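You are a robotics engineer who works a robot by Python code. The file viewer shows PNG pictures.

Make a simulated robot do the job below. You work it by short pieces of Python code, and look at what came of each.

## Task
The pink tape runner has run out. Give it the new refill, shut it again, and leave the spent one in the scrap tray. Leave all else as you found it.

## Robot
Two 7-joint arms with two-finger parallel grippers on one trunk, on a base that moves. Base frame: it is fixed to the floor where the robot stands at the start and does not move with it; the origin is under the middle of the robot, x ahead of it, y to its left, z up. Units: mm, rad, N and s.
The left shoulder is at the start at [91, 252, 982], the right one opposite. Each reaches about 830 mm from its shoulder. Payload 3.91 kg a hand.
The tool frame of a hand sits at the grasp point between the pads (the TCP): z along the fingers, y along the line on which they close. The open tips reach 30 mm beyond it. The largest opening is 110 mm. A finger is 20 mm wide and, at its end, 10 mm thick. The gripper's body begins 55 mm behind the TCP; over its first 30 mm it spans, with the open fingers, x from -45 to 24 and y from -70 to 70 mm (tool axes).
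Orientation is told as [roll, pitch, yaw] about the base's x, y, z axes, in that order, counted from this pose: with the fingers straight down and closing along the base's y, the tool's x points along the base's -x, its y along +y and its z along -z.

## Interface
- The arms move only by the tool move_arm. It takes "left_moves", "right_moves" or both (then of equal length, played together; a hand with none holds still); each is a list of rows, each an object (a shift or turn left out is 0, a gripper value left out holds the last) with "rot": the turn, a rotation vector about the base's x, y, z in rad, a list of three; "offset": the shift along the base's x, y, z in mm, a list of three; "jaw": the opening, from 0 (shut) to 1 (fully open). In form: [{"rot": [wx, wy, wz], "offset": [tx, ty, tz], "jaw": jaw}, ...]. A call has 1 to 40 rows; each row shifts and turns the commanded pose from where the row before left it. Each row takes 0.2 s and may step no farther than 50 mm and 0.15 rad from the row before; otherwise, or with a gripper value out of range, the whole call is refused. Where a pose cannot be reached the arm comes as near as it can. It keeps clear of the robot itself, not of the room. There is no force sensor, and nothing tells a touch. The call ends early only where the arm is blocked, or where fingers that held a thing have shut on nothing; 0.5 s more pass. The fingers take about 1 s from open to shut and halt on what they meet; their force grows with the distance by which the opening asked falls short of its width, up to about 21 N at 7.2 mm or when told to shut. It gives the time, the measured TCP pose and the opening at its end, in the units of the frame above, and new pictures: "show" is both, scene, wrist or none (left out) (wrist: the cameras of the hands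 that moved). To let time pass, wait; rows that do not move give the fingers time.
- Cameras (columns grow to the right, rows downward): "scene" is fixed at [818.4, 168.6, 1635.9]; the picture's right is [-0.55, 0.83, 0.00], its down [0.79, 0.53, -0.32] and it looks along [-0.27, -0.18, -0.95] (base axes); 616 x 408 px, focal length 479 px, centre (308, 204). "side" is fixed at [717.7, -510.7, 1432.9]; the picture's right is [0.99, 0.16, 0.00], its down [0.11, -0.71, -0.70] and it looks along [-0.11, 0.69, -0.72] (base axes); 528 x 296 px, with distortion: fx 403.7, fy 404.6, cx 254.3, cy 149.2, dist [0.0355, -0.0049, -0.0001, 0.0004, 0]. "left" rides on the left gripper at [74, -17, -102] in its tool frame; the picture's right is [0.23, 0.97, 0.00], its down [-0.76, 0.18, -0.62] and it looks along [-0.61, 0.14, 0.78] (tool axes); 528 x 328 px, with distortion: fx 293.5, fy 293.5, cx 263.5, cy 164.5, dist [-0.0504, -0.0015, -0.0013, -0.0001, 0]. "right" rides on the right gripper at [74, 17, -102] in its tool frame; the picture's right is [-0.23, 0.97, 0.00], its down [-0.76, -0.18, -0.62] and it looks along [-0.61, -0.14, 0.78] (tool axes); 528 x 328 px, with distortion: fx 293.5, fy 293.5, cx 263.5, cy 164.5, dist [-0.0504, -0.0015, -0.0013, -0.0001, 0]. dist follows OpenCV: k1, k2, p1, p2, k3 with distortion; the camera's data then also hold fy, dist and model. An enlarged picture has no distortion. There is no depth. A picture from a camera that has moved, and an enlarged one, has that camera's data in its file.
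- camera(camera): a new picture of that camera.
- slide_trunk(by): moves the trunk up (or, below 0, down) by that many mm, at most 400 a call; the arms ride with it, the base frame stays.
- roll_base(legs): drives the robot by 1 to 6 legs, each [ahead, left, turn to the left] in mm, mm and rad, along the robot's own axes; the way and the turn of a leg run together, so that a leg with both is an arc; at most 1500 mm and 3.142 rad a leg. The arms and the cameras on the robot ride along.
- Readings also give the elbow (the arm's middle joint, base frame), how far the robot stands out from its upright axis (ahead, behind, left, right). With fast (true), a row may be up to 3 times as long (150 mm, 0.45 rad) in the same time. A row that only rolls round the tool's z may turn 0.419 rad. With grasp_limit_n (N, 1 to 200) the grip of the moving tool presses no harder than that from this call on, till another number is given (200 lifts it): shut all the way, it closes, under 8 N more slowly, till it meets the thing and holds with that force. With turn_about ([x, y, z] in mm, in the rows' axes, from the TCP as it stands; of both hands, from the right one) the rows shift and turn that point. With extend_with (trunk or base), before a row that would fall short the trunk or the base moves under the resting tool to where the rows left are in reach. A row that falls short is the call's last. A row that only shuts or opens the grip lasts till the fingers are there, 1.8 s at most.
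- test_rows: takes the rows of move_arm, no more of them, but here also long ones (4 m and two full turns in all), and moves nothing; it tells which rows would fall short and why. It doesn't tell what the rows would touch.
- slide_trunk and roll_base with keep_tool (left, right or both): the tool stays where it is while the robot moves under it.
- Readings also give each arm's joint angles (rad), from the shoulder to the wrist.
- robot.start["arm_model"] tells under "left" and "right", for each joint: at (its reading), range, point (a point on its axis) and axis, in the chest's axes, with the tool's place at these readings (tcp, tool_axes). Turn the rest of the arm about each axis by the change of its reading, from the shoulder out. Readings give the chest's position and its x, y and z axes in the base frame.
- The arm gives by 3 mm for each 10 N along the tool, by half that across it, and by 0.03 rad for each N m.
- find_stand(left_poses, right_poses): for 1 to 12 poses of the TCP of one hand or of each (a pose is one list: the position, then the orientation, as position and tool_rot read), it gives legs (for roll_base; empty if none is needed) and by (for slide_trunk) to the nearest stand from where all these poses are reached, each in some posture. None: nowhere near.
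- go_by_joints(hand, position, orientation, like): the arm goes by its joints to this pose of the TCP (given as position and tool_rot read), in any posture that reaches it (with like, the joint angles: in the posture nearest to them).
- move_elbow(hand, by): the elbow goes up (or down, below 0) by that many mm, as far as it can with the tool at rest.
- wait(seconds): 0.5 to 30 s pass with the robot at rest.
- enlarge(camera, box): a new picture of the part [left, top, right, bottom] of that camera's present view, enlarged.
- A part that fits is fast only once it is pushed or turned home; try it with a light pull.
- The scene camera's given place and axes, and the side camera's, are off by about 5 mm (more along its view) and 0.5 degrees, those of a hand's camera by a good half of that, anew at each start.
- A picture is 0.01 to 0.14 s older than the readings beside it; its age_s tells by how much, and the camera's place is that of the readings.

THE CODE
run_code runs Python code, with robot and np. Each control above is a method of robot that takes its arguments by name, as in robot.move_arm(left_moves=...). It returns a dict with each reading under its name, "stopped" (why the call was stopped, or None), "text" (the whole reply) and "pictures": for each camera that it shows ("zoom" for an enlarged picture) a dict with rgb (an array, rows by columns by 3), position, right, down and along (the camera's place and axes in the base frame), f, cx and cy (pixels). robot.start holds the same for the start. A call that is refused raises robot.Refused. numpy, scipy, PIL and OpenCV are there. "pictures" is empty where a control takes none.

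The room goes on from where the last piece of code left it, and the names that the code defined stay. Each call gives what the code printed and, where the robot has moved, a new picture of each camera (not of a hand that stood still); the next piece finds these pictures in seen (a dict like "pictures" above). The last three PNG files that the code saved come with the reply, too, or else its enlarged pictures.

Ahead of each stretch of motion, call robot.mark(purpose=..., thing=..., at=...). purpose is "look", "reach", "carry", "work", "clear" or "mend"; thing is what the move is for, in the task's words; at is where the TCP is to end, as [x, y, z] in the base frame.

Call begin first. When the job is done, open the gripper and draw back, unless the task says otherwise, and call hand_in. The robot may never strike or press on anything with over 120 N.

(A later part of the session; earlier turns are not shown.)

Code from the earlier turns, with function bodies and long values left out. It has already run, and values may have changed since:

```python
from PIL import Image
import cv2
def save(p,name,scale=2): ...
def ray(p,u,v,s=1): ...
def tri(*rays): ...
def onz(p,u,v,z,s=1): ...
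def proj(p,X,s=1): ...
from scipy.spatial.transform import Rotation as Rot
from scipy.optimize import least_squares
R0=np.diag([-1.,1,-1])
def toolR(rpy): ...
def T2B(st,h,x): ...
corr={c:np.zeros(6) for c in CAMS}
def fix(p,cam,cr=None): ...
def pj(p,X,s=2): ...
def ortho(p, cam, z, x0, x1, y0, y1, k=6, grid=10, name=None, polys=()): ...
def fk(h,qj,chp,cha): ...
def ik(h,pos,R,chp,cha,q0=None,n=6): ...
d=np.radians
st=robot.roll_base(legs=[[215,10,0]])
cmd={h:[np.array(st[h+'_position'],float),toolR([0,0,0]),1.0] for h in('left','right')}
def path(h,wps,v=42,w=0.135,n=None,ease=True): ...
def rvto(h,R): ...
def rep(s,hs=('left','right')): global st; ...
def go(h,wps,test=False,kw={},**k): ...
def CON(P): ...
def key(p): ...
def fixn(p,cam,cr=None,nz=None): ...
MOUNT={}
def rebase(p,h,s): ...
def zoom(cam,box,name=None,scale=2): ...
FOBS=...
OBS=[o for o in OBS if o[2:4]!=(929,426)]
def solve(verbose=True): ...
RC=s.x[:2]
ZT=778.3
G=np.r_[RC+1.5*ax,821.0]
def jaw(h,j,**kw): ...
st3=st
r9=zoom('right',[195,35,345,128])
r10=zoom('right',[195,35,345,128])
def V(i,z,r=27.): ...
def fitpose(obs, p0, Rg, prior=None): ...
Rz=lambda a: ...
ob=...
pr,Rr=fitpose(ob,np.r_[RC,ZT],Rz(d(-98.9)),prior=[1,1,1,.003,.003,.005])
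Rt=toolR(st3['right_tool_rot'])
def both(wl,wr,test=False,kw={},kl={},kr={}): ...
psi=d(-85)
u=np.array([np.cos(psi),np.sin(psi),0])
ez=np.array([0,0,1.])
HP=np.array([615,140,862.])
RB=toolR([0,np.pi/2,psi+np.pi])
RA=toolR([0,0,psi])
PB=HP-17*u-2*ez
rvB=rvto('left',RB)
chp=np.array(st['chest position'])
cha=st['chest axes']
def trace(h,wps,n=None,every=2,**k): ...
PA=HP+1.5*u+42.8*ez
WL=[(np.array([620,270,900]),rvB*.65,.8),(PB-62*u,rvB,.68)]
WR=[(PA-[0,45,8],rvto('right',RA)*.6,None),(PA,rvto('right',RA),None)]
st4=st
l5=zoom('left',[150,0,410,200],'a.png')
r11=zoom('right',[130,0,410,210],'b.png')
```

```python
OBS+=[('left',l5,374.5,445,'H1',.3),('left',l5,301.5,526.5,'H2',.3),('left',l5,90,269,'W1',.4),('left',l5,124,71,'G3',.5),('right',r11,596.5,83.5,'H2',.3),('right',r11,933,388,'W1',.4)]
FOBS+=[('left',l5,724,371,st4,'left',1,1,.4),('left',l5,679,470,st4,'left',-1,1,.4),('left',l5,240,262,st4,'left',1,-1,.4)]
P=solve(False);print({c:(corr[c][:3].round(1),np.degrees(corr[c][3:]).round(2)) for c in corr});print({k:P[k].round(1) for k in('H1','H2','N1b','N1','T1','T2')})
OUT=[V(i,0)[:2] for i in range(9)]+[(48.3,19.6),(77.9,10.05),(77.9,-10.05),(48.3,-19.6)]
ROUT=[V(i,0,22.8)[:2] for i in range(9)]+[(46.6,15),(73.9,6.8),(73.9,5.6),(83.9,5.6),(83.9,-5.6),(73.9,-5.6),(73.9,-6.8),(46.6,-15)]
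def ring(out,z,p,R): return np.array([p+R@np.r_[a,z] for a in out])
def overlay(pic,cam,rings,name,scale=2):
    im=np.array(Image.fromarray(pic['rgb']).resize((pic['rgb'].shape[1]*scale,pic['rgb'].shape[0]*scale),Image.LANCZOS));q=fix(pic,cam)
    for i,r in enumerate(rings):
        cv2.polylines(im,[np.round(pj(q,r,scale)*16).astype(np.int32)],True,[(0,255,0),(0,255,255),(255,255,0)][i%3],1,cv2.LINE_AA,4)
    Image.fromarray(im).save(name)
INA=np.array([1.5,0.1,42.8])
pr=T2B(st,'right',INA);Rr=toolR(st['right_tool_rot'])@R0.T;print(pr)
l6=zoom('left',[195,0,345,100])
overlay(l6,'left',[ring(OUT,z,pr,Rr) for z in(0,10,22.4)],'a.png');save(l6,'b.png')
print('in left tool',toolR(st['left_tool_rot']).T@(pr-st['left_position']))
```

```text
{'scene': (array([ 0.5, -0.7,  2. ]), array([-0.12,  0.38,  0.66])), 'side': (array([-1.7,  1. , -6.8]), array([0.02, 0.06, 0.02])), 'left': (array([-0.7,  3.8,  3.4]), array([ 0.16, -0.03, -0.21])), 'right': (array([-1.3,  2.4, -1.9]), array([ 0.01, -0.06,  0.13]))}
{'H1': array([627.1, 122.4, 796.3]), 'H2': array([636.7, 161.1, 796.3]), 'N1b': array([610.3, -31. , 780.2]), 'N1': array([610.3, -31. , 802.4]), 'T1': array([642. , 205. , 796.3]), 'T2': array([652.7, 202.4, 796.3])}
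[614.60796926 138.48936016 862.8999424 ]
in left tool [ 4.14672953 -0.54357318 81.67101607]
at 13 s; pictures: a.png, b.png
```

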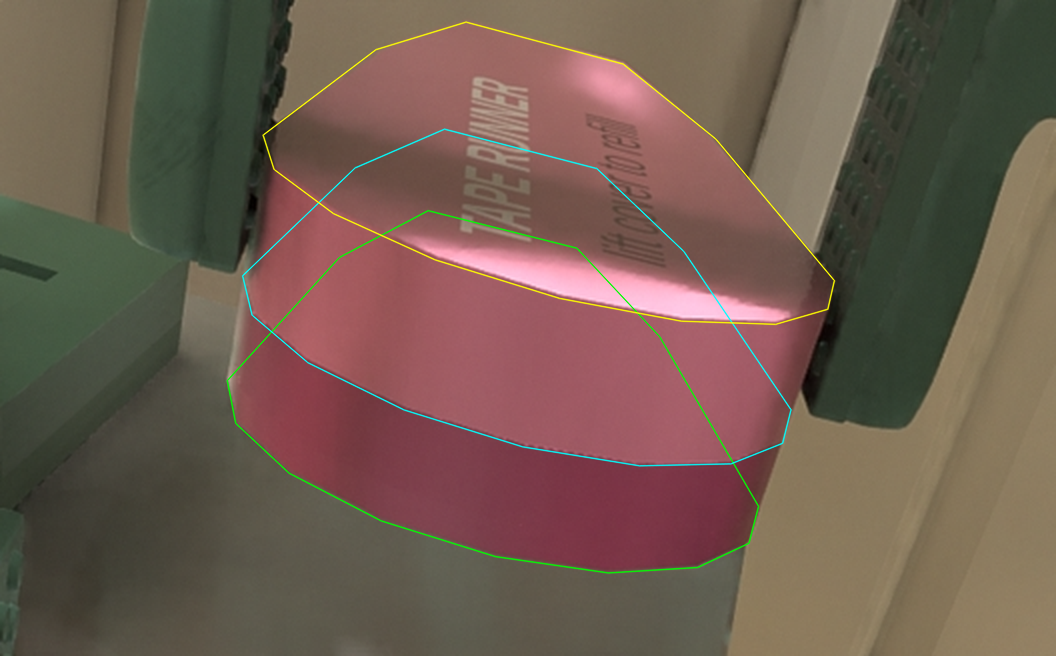

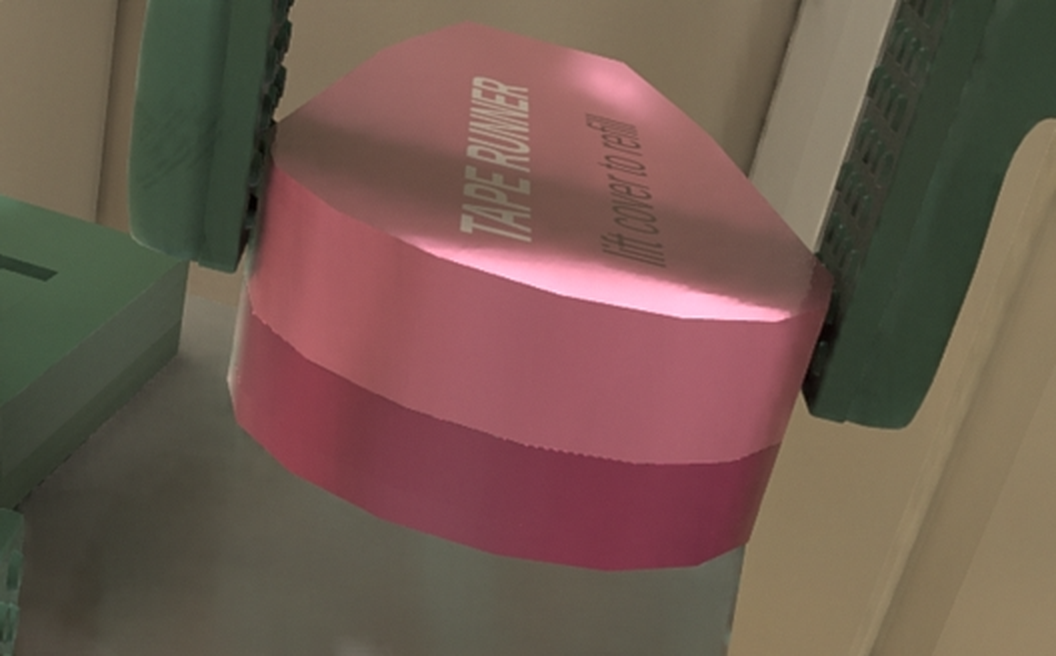

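```python
PB=cmd['left'][0]+toolR(st['left_tool_rot'])@np.array([2.2,-0.5,64.7])
robot.mark(purpose='reach',thing='lower half of the pink tape runner',at=PB.tolist())
go('left',[(PB,None,None)],v=20)
pr=T2B(st,'right',INA);rel=toolR(st['left_tool_rot']).T@(pr-st['left_position']);print('in left tool',rel)
if 0.7<rel[0]<3.5 and abs(rel[1])<1.5 and rel[2]<21:
    jaw('left',0);rep(st)
st5=st
l7=zoom('left',[170,20,390,160],'a.png');r12=zoom('right',[130,0,410,210],'b.png');
```

```text
t 14.3 stopped None
left [613.4, 154.4, 860.5] [  5.2  89.7 100.2] w 74.2 err [-1.   0.1 -1.3] [0.33 0.06 0.05] q [1.66, 1.318, -1.395, 2.269, -0.028, 0.538, -1.93] elb [404.6, 576.5, 928.5]
in left tool [ 2.59190383  0.19961087 15.94050037]
t 15.3 stopped None
left [613.5, 154.0, 860.5] [-77.9  89.8  17.2] w 52.8 err [-0.9 -0.3 -1.3] [ 0.06 -0.21  0.11] q [1.653, 1.316, -1.389, 2.267, -0.023, 0.538, -1.941] elb [405.9, 576.8, 928.3]
t 15.3 stopped None
left [613.5, 154.0, 860.5] [-77.9  89.8  17.2] w 52.8 err [-0.9 -0.3 -1.3] [ 0.06 -0.21  0.11] q [1.653, 1.316, -1.389, 2.267, -0.023, 0.538, -1.941] elb [405.9, 576.8, 928.3]
right [614.9, 136.9, 905.8] [ -0.2  -0.1 -85.4] w 53.0 err [-0.2 -1.6  1. ] [-0.13  0.22 -0.37] q [2.583, -0.127, -1.593, 1.527, -1.196, 1.52, -0.014] elb [607.2, -174.1, 1101.1]
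at 15 s; pictures: scene, left, side, a.png, b.png
```

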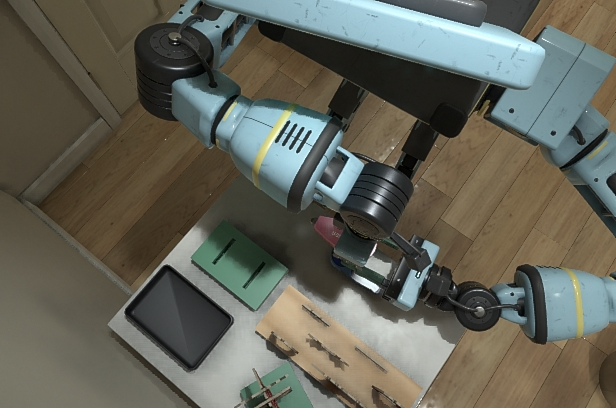

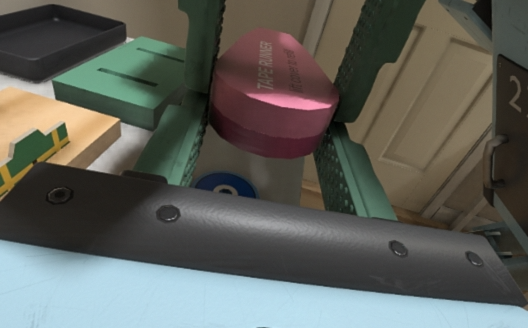

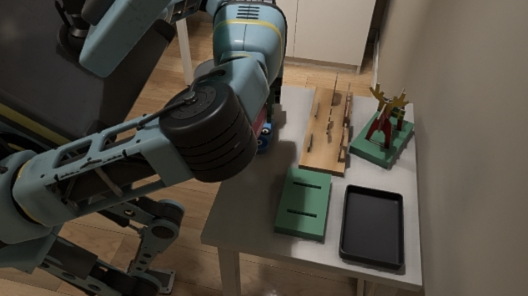

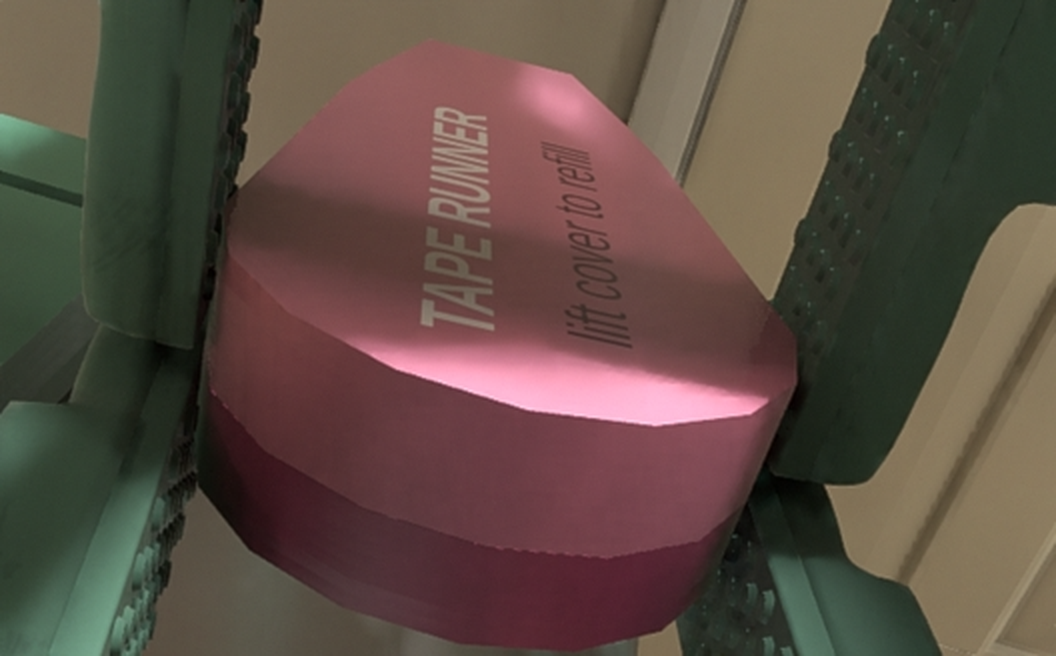

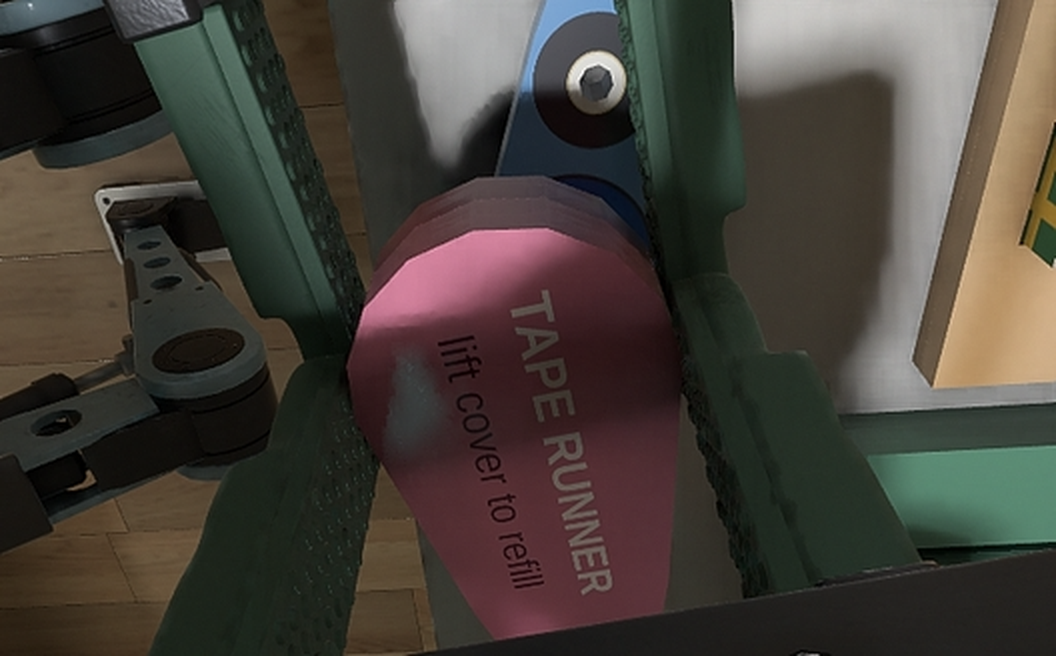

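```python
PAc=cmd['right'][0].copy();PBc=cmd['left'][0].copy()
LB=[170,30,390,167]
l7=zoom('left',LB)
robot.mark(purpose='work',thing='cover of the pink tape runner',at=(PAc+11*ez).tolist())
go('right',[(PAc+11*ez,None,None)],v=2.3);rep(st,('left',))
l8=zoom('left',LB,'a.png');r13=zoom('right',[195,35,345,128],'b.png');zoom('scene',[295,195,385,265],'c.png');
```

```text
t 16.8 stopped None
right [614.6, 136.9, 915.7] [ -0.2   0.  -85.4] w 53.0 err [-0.5 -1.6 -0.1] [-0.02  0.23 -0.37] q [2.597, -0.129, -1.578, 1.513, -1.182, 1.539, -0.019] elb [607.9, -167.4, 1103.7]
t 16.8 stopped None
left [613.5, 154.0, 860.4] [-77.1  89.9  18.2] w 52.8 err [-0.9 -0.3 -1.4] [ 0.03 -0.1   0.23] q [1.653, 1.316, -1.389, 2.267, -0.023, 0.538, -1.939] elb [405.9, 576.8, 928.3]
at 17 s; pictures: scene, right, side, a.png, b.png, c.png
```

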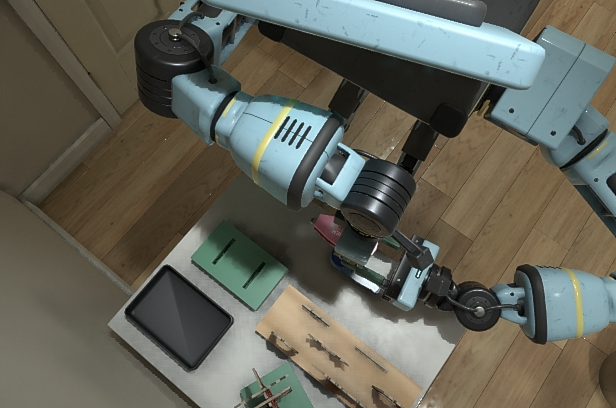

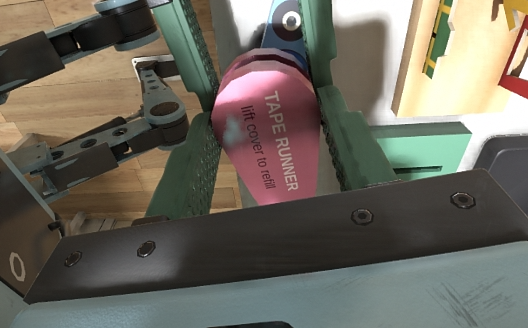

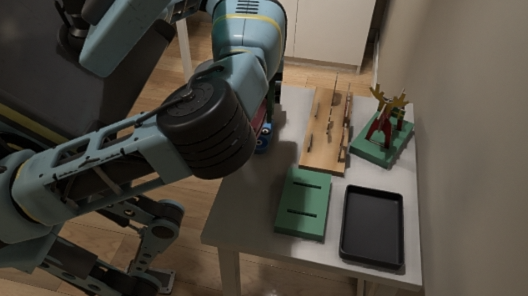

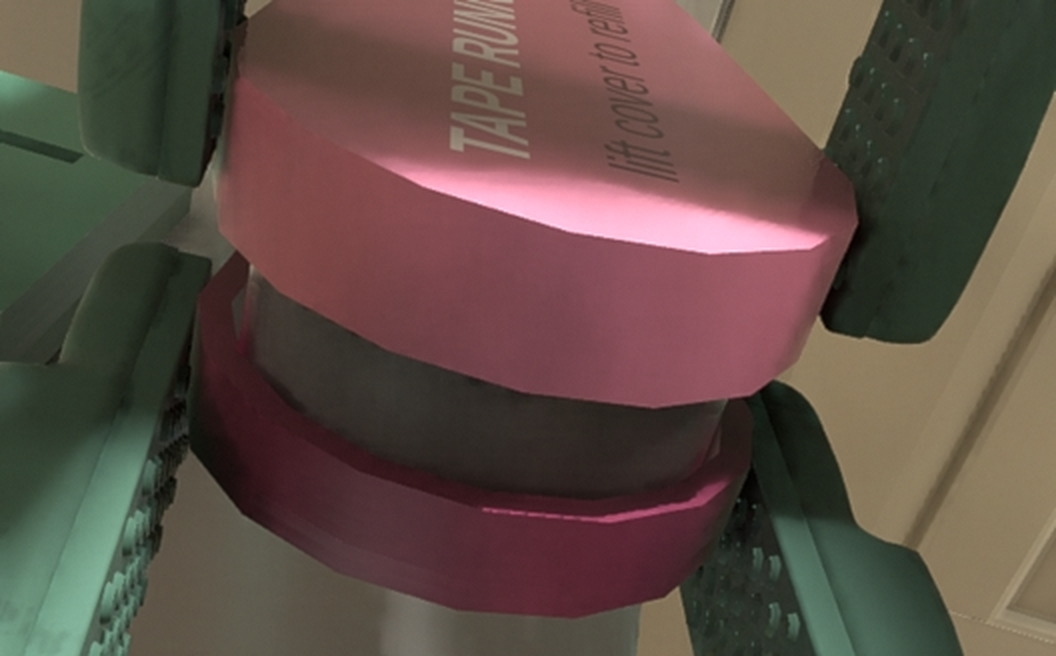

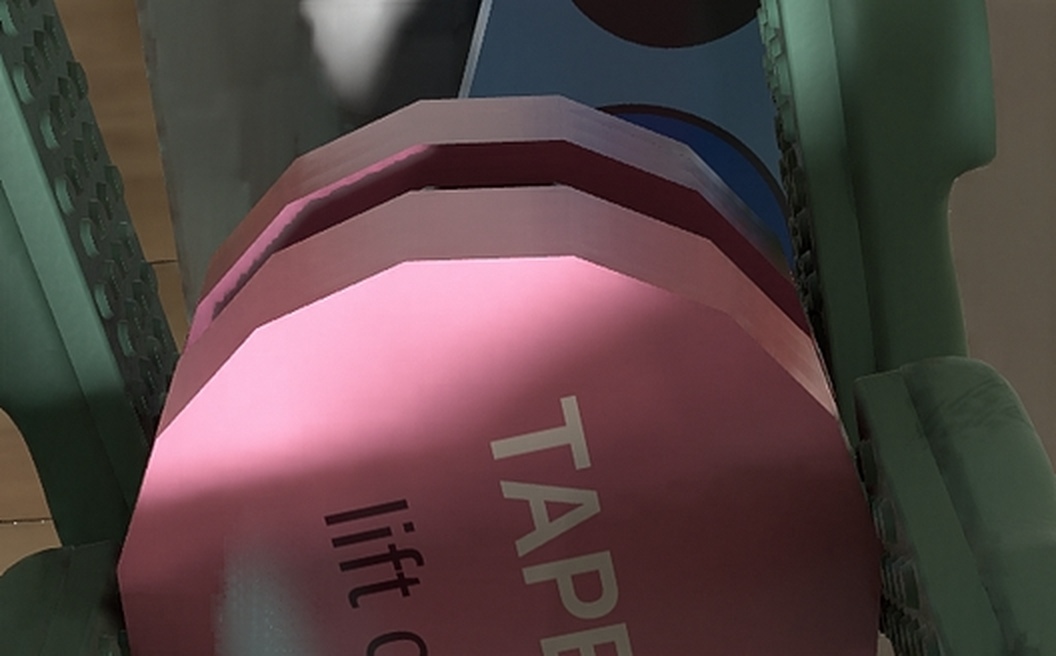

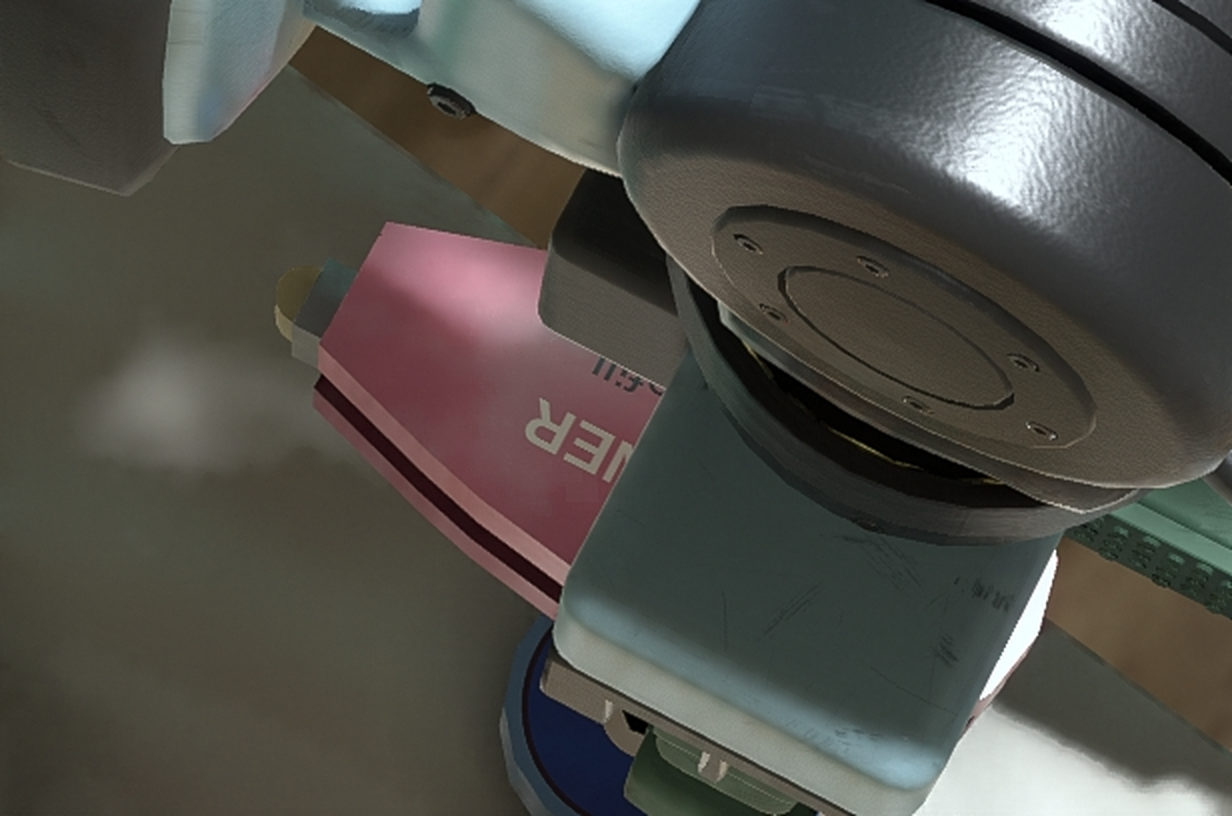

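```python
ZT=779.5
PK=np.array([612,-36,ZT+32.8])
robot.mark(purpose='carry',thing='cover of the pink tape runner',at=PK.tolist())
W=[(PAc+28*ez,None,None),(np.array([614,95,PAc[2]+38]),None,None),(np.array([613,10,PAc[2]+28]),None,None),(PK+[0,0,70],None,None),(PK+16*ez,None,None)]
go('right',W,v=30)
st6=st
l9=zoom('left',[170,20,390,160],'a.png');z9=zoom('scene',[300,200,400,275],'b.png');r14=zoom('right',[130,0,410,210],'c.png');
```

```text
t 19.4 stopped None
right [612.9, -38.1, 830.1] [ -0.2  -0.1 -85.4] w 53.0 err [ 0.9 -2.1  1.8] [-0.13  0.22 -0.37] q [2.475, 0.393, -1.712, 2.093, -1.374, 1.419, 0.014] elb [614.5, -341.5, 1059.3]
at 19 s; pictures: scene, right, left, side, a.png, b.png, c.png
```

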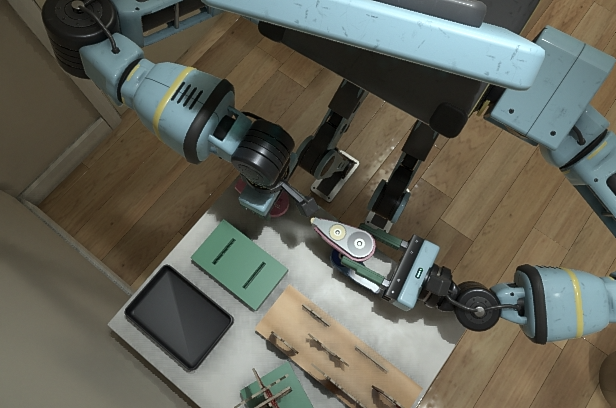

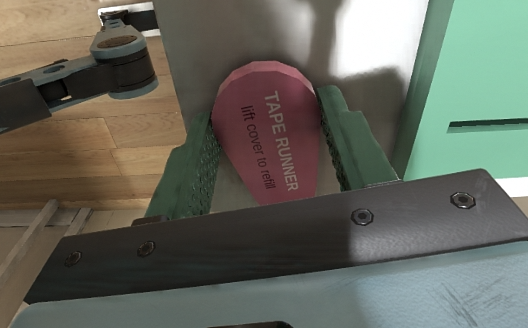

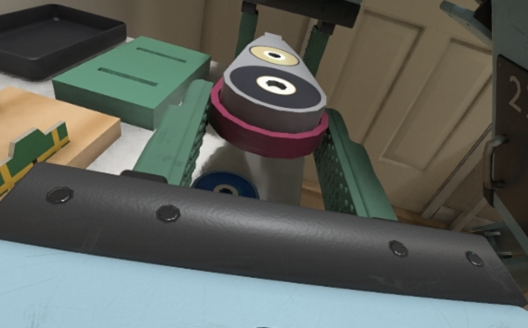

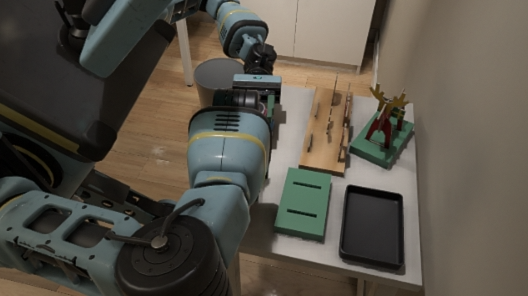

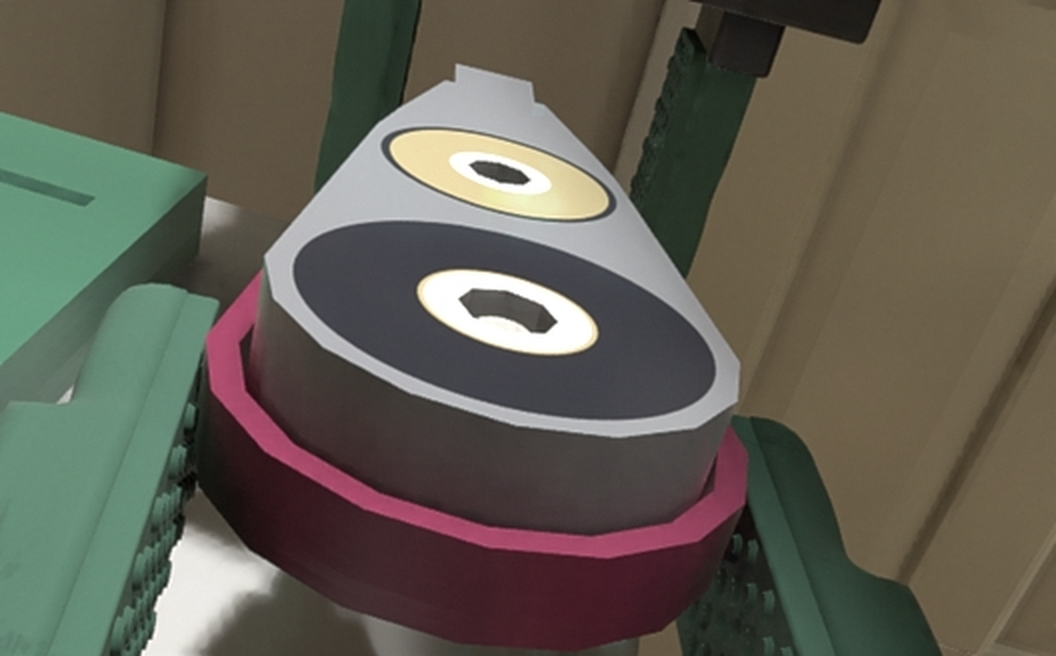

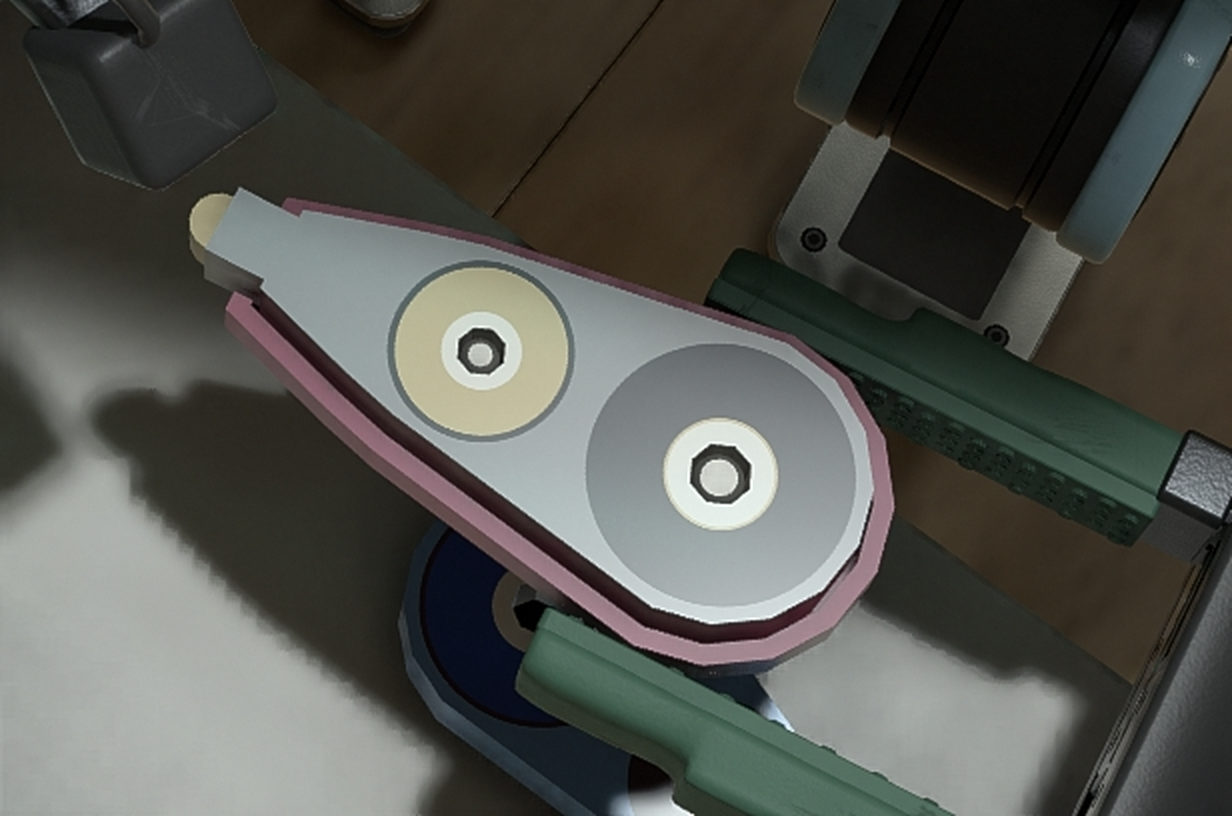

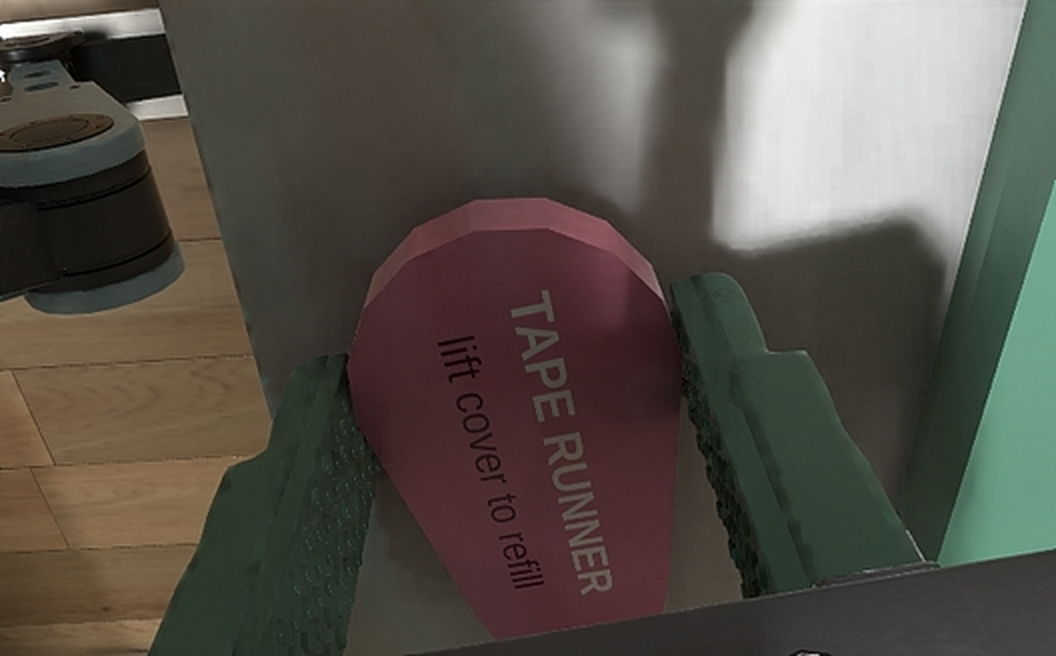

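```python
pr=T2B(st5,'right',INA);Rr=toolR(st5['right_tool_rot'])@R0.T
ob=[('left',l9,611,558,V(3,10)),('left',l9,493,549,V(4,10)),('left',l9,370,512,V(5,10)),('left',l9,267,456,V(6,10)),('left',l9,211,389,V(7,10)),('left',l9,205,339,V(8,10)),('left',l9,703,541,V(2,10)),('left',l9,747,502,V(1,10)),('left',l9,748,456,V(0,10)),('left',l9,573,651,V(3,0)),('left',l9,248,548,V(6,0)),('left',l9,663,631,V(2,0))]
print('from right hand',pr.round(2),Rot.from_matrix(Rr).as_euler('xyz',degrees=True).round(2))
pb,Rb=fitpose(ob,pr,Rr,prior=[1,1,1,.01,.01,.01])
ob2=[('left',l9,508,311,[0,0,16.2]),('left',l9,499,172,[40,0,16.2]),('left',l9,457,64,[83.9,5.6,16.2]),('left',l9,532,82,[83.9,-5.6,16.2]),('left',l9,264,256,V(8,16.2,22.8)),('left',l9,272,296,V(7,16.2,22.8)),('left',l9,739,362,V(0,16.2,22.8)),('left',l9,738,401,V(1,16.2,22.8)),('left',l9,696,428,V(2,16.2,22.8)),('left',l9,617,438,V(3,16.2,22.8)),('left',l9,515,428,V(4,16.2,22.8))]
ps,Rs=fitpose(ob2,pr+3*ez,Rr,prior=[2,2,2,.01,.01,.03])
ob3=[('scene',z9,721,474,[0,0,16.2]),('scene',z9,481,351,[40,0,16.2]),('scene',z9,206,248,[83.9,5.6,16.2]),('scene',z9,240,186,[83.9,-5.6,16.2])]
ps2,Rs2=fitpose(ob2+ob3,pr+3*ez,Rr,prior=[2,2,2,.01,.01,.03])
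print('refill in base',Rb.T@(ps-pb))
PKc=cmd['right'][0]-18.4*ez
go('right',[(PKc,None,None)],v=7)
r15=zoom('right',[195,35,345,128],'a.png');zoom('scene',[220,160,320,235],'b.png');
```

```text
from right hand [614.71 138.3  863.  ] [ -0.23  -0.11 -85.37]
pose [614.97 137.25 861.71] [  0.09   0.41 -84.77] rms 0.16
pose [614.91 136.79 864.3 ] [ -0.19   0.3  -85.4 ] rms 0.08
pose [615.02 139.04 865.2 ] [ -0.24   0.56 -85.58] rms 0.2
refill in base [ 0.43174301 -0.09826393  2.59693482]
t 20.3 stopped None
right [612.2, -38.1, 810.8] [ -0.2  -0.1 -85.3] w 53.0 err [ 0.2 -2.1  0.9] [-0.07  0.17 -0.31] q [2.443, 0.389, -1.737, 2.101, -1.421, 1.398, 0.028] elb [617.4, -341.6, 1050.4]
at 20 s; pictures: scene, right, left, side, a.png, b.png
```

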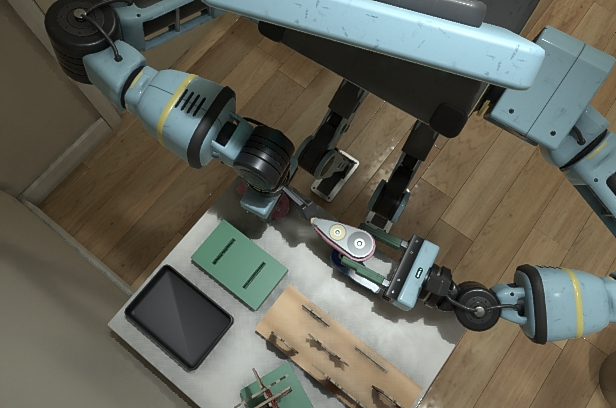

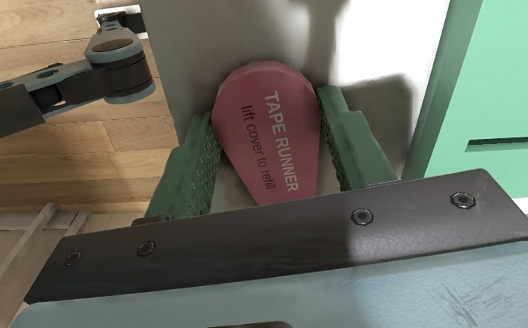

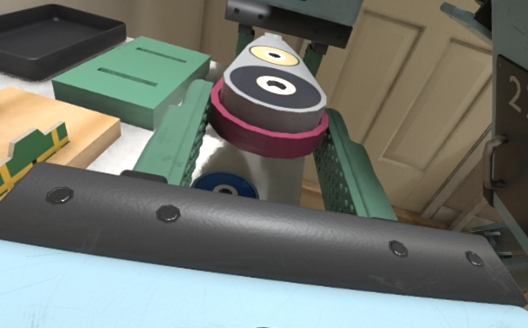

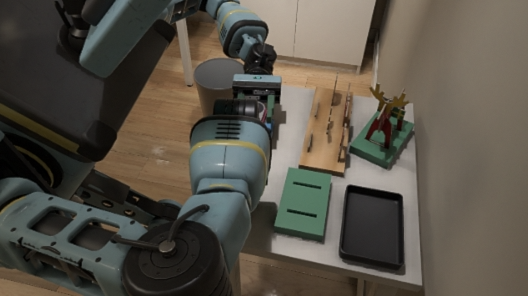

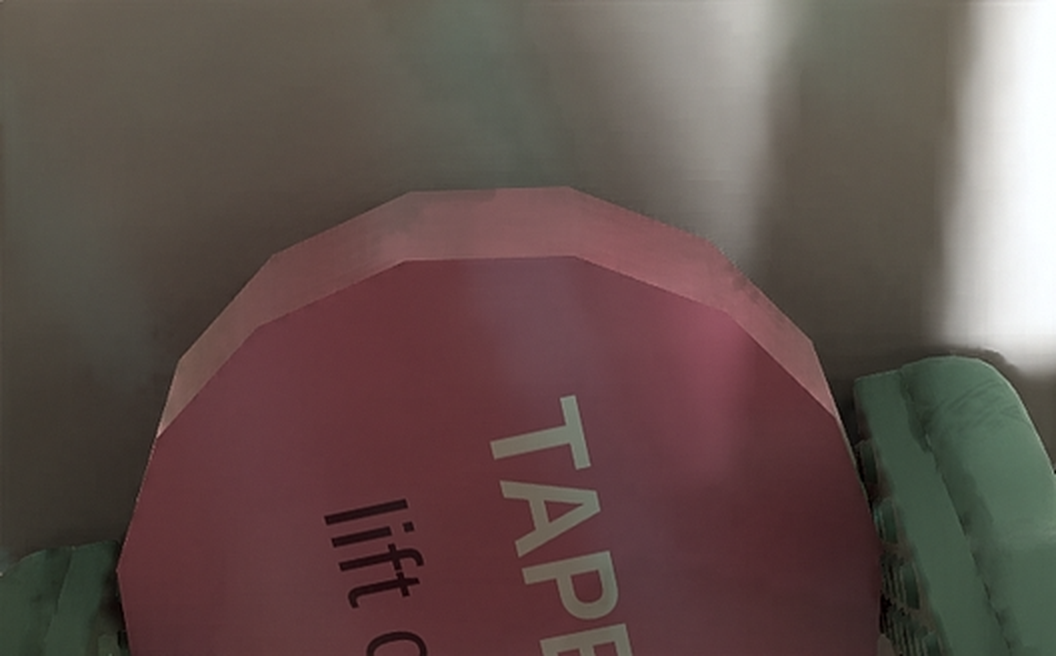

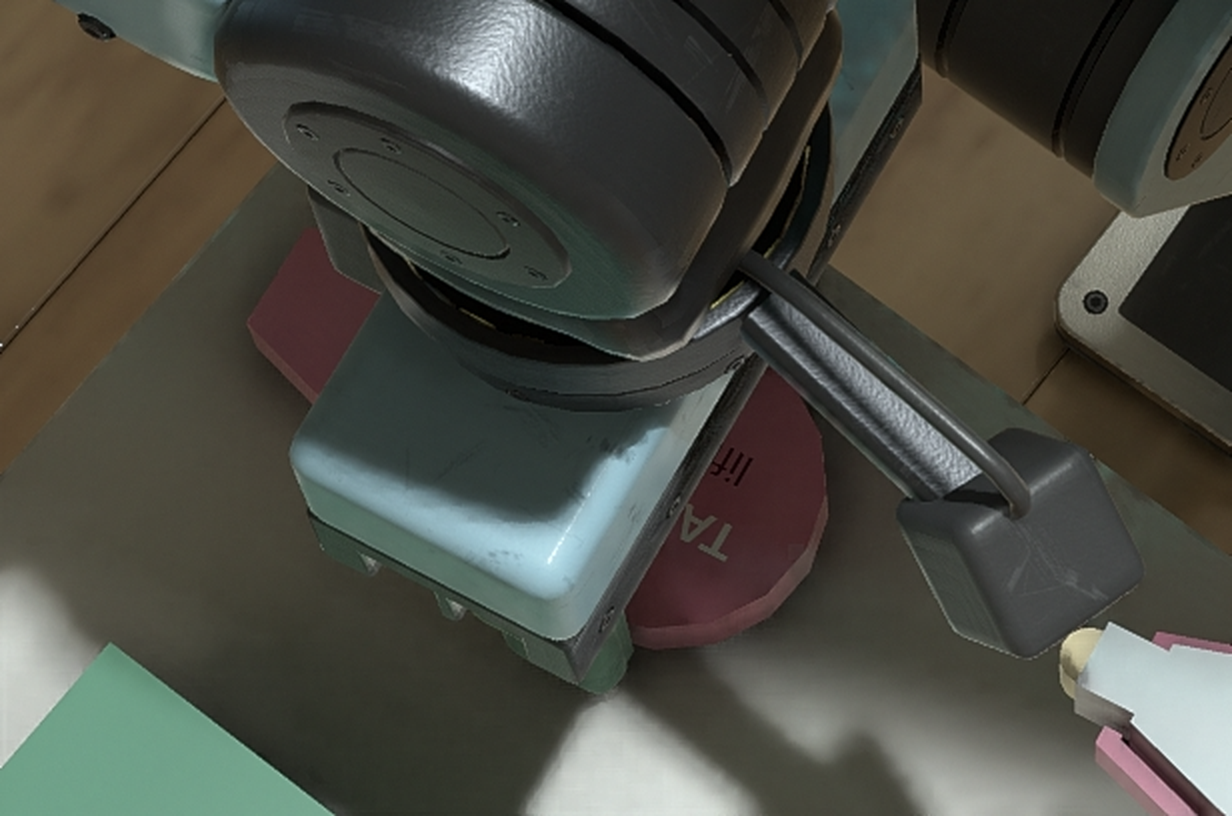

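```python
st7=st
robot.mark(purpose='clear',thing='cover of the pink tape runner',at=(PKc+50*ez).tolist())
jaw('right',.6)
PS=PAc-1.2*ez
robot.mark(purpose='reach',thing='spent refill',at=PS.tolist())
W=[(PKc+45*ez,None,None),(np.array([613,5,918]),None,None),(np.array([614,85,940]),None,None),(PS+22*ez,None,None),(PS,None,None)]
go('right',W,v=32)
st8=st
l10=zoom('left',[170,20,390,160],'a.png');r16=zoom('right',[160,35,390,205],'b.png');z10=zoom('scene',[220,160,320,235],'c.png');
```

```text
t 20.9 stopped None
right [613.0, -37.2, 810.8] [ -0.2  -0.1 -85.3] w 66.0 err [ 1.  -1.2  0.9] [-0.07  0.17 -0.31] q [2.44, 0.387, -1.74, 2.101, -1.426, 1.396, 0.03] elb [617.4, -341.9, 1047.7]
t 23.5 stopped None
right [615.6, 137.3, 905.3] [ -0.2   0.  -85.4] w 66.0 err [ 0.5 -1.2  1.7] [-0.01  0.17 -0.37] q [2.585, -0.131, -1.597, 1.527, -1.196, 1.518, -0.012] elb [607.5, -168.4, 1099.5]
at 23 s; pictures: scene, right, side, a.png, b.png, c.png
```

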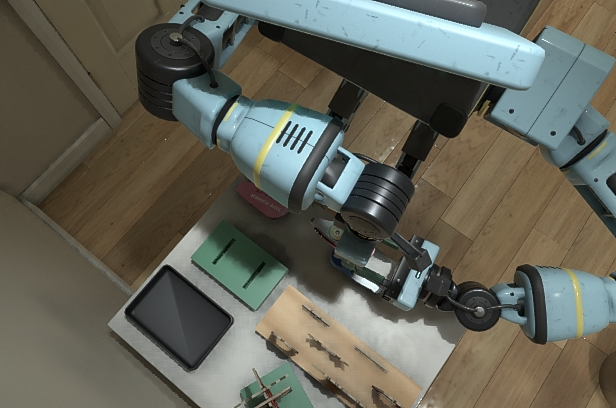

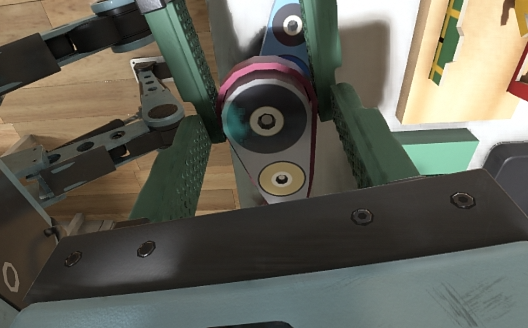

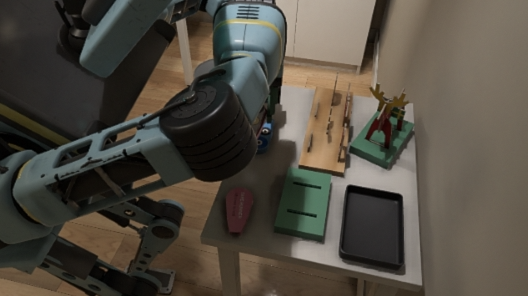

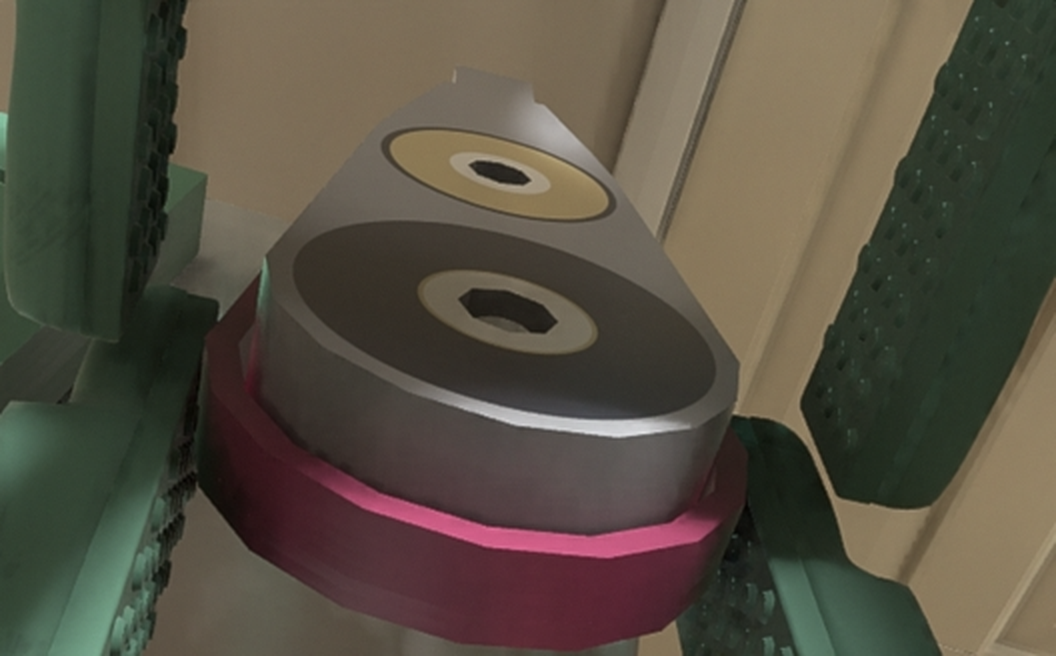

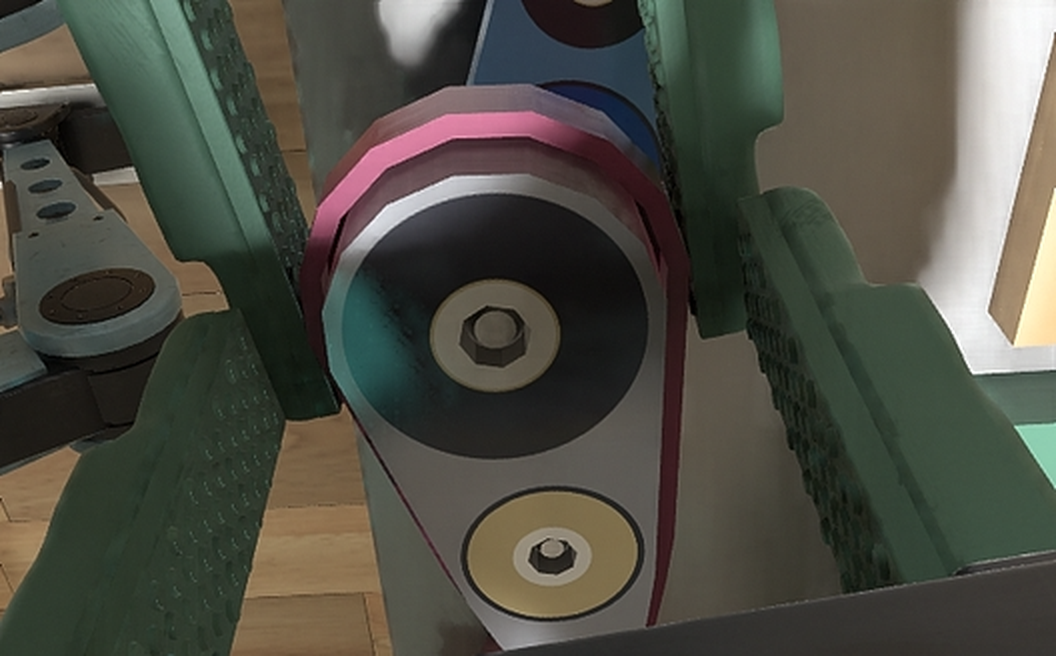

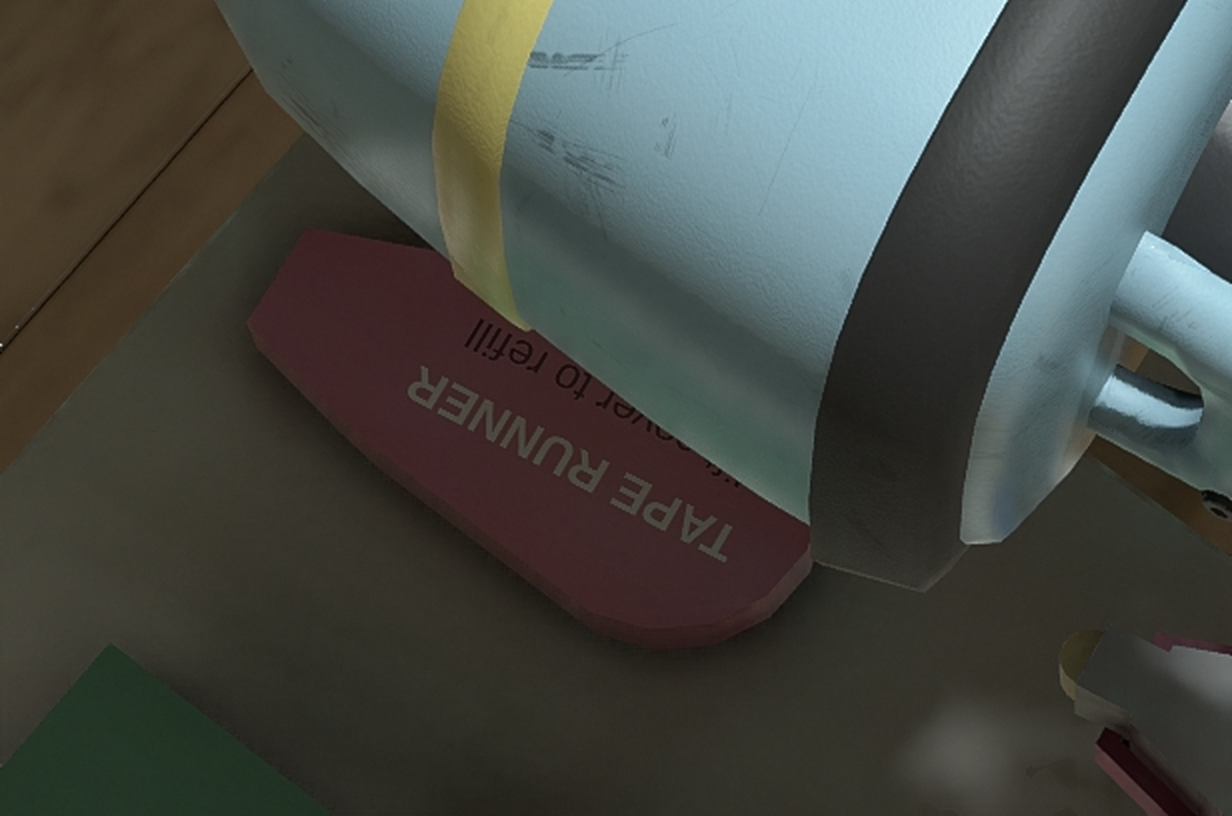

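```python
obr=[('right',r16,495,335.5,[0,0,16.2]),('right',r16,552.5,556,[40,0,16.2]),('right',r16,456,175,V(4,16.2,22.8)),('right',r16,529,173,V(5,16.2,22.8)),('right',r16,599,198,V(6,16.2,22.8)),('right',r16,388,206,V(3,16.2,22.8)),('right',r16,342,259,V(2,16.2,22.8)),('right',r16,323,321,V(1,16.2,22.8)),('right',r16,666,306,V(8,16.2,22.8))]
psr,Rsr=fitpose(obr,pr+2.6*ez,Rr,prior=[2,2,2,.005,.005,.03])
def intool(p,h,s=None):
    s=s or st; return toolR(s[h+'_tool_rot']).T@(p-s[h+'_position'])
it=intool(psr,'right');print('refill in right tool',it)
fitpose(obr+ob2,pr+2.6*ez,Rr,prior=[2,2,2,.005,.005,.03])
print('tips above rim',it[2]+2.6-10-30)
if 1<it[2]+2.6-40<3.3 and abs(it[1])<1.2:
    jaw('right',0);st9=st
    RB2=[160,35,390,205]
    l11=zoom('left',[170,20,390,160]);r17=zoom('right',RB2,'a.png')
    robot.mark(purpose='work',thing='spent refill',at=(PS+20*ez).tolist())
    go('right',[(PS+20*ez,None,None)],v=3.5);rep(st,('left',))
    l12=zoom('left',[170,20,390,160],'b.png');r18=zoom('right',RB2,'c.png')
```

```text
pose [615.38 137.52 865.4 ] [ -0.75   0.43 -85.5 ] rms 0.3
refill in right tool [ 0.23801377 -0.08539826 39.90134158]
pose [615.1  137.01 864.4 ] [ -0.48   0.32 -85.57] rms 0.29
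tips above rim 2.501341578005949
t 24.5 stopped None
right [615.7, 137.2, 905.3] [ -0.2   0.  -85.4] w 44.7 err [ 0.6 -1.3  1.7] [-0.01  0.17 -0.37] q [2.585, -0.129, -1.597, 1.527, -1.196, 1.518, -0.012] elb [607.5, -168.4, 1099.5]
t 26.2 stopped None
right [615.3, 137.0, 923.8] [ -0.2   0.  -85.4] w 44.7 err [ 0.2 -1.5  0.2] [-0.01  0.17 -0.37] q [2.611, -0.127, -1.567, 1.503, -1.171, 1.553, -0.026] elb [606.5, -172.4, 1108.2]
t 26.2 stopped None
left [613.5, 154.1, 860.2] [-81.5  89.9  13.6] w 52.8 err [-0.9 -0.2 -1.6] [ 0.02 -0.1   0.17] q [1.653, 1.316, -1.389, 2.269, -0.023, 0.538, -1.939] elb [405.9, 576.8, 928.3]
at 26 s; pictures: scene, right, left, side, a.png, b.png, c.png
```

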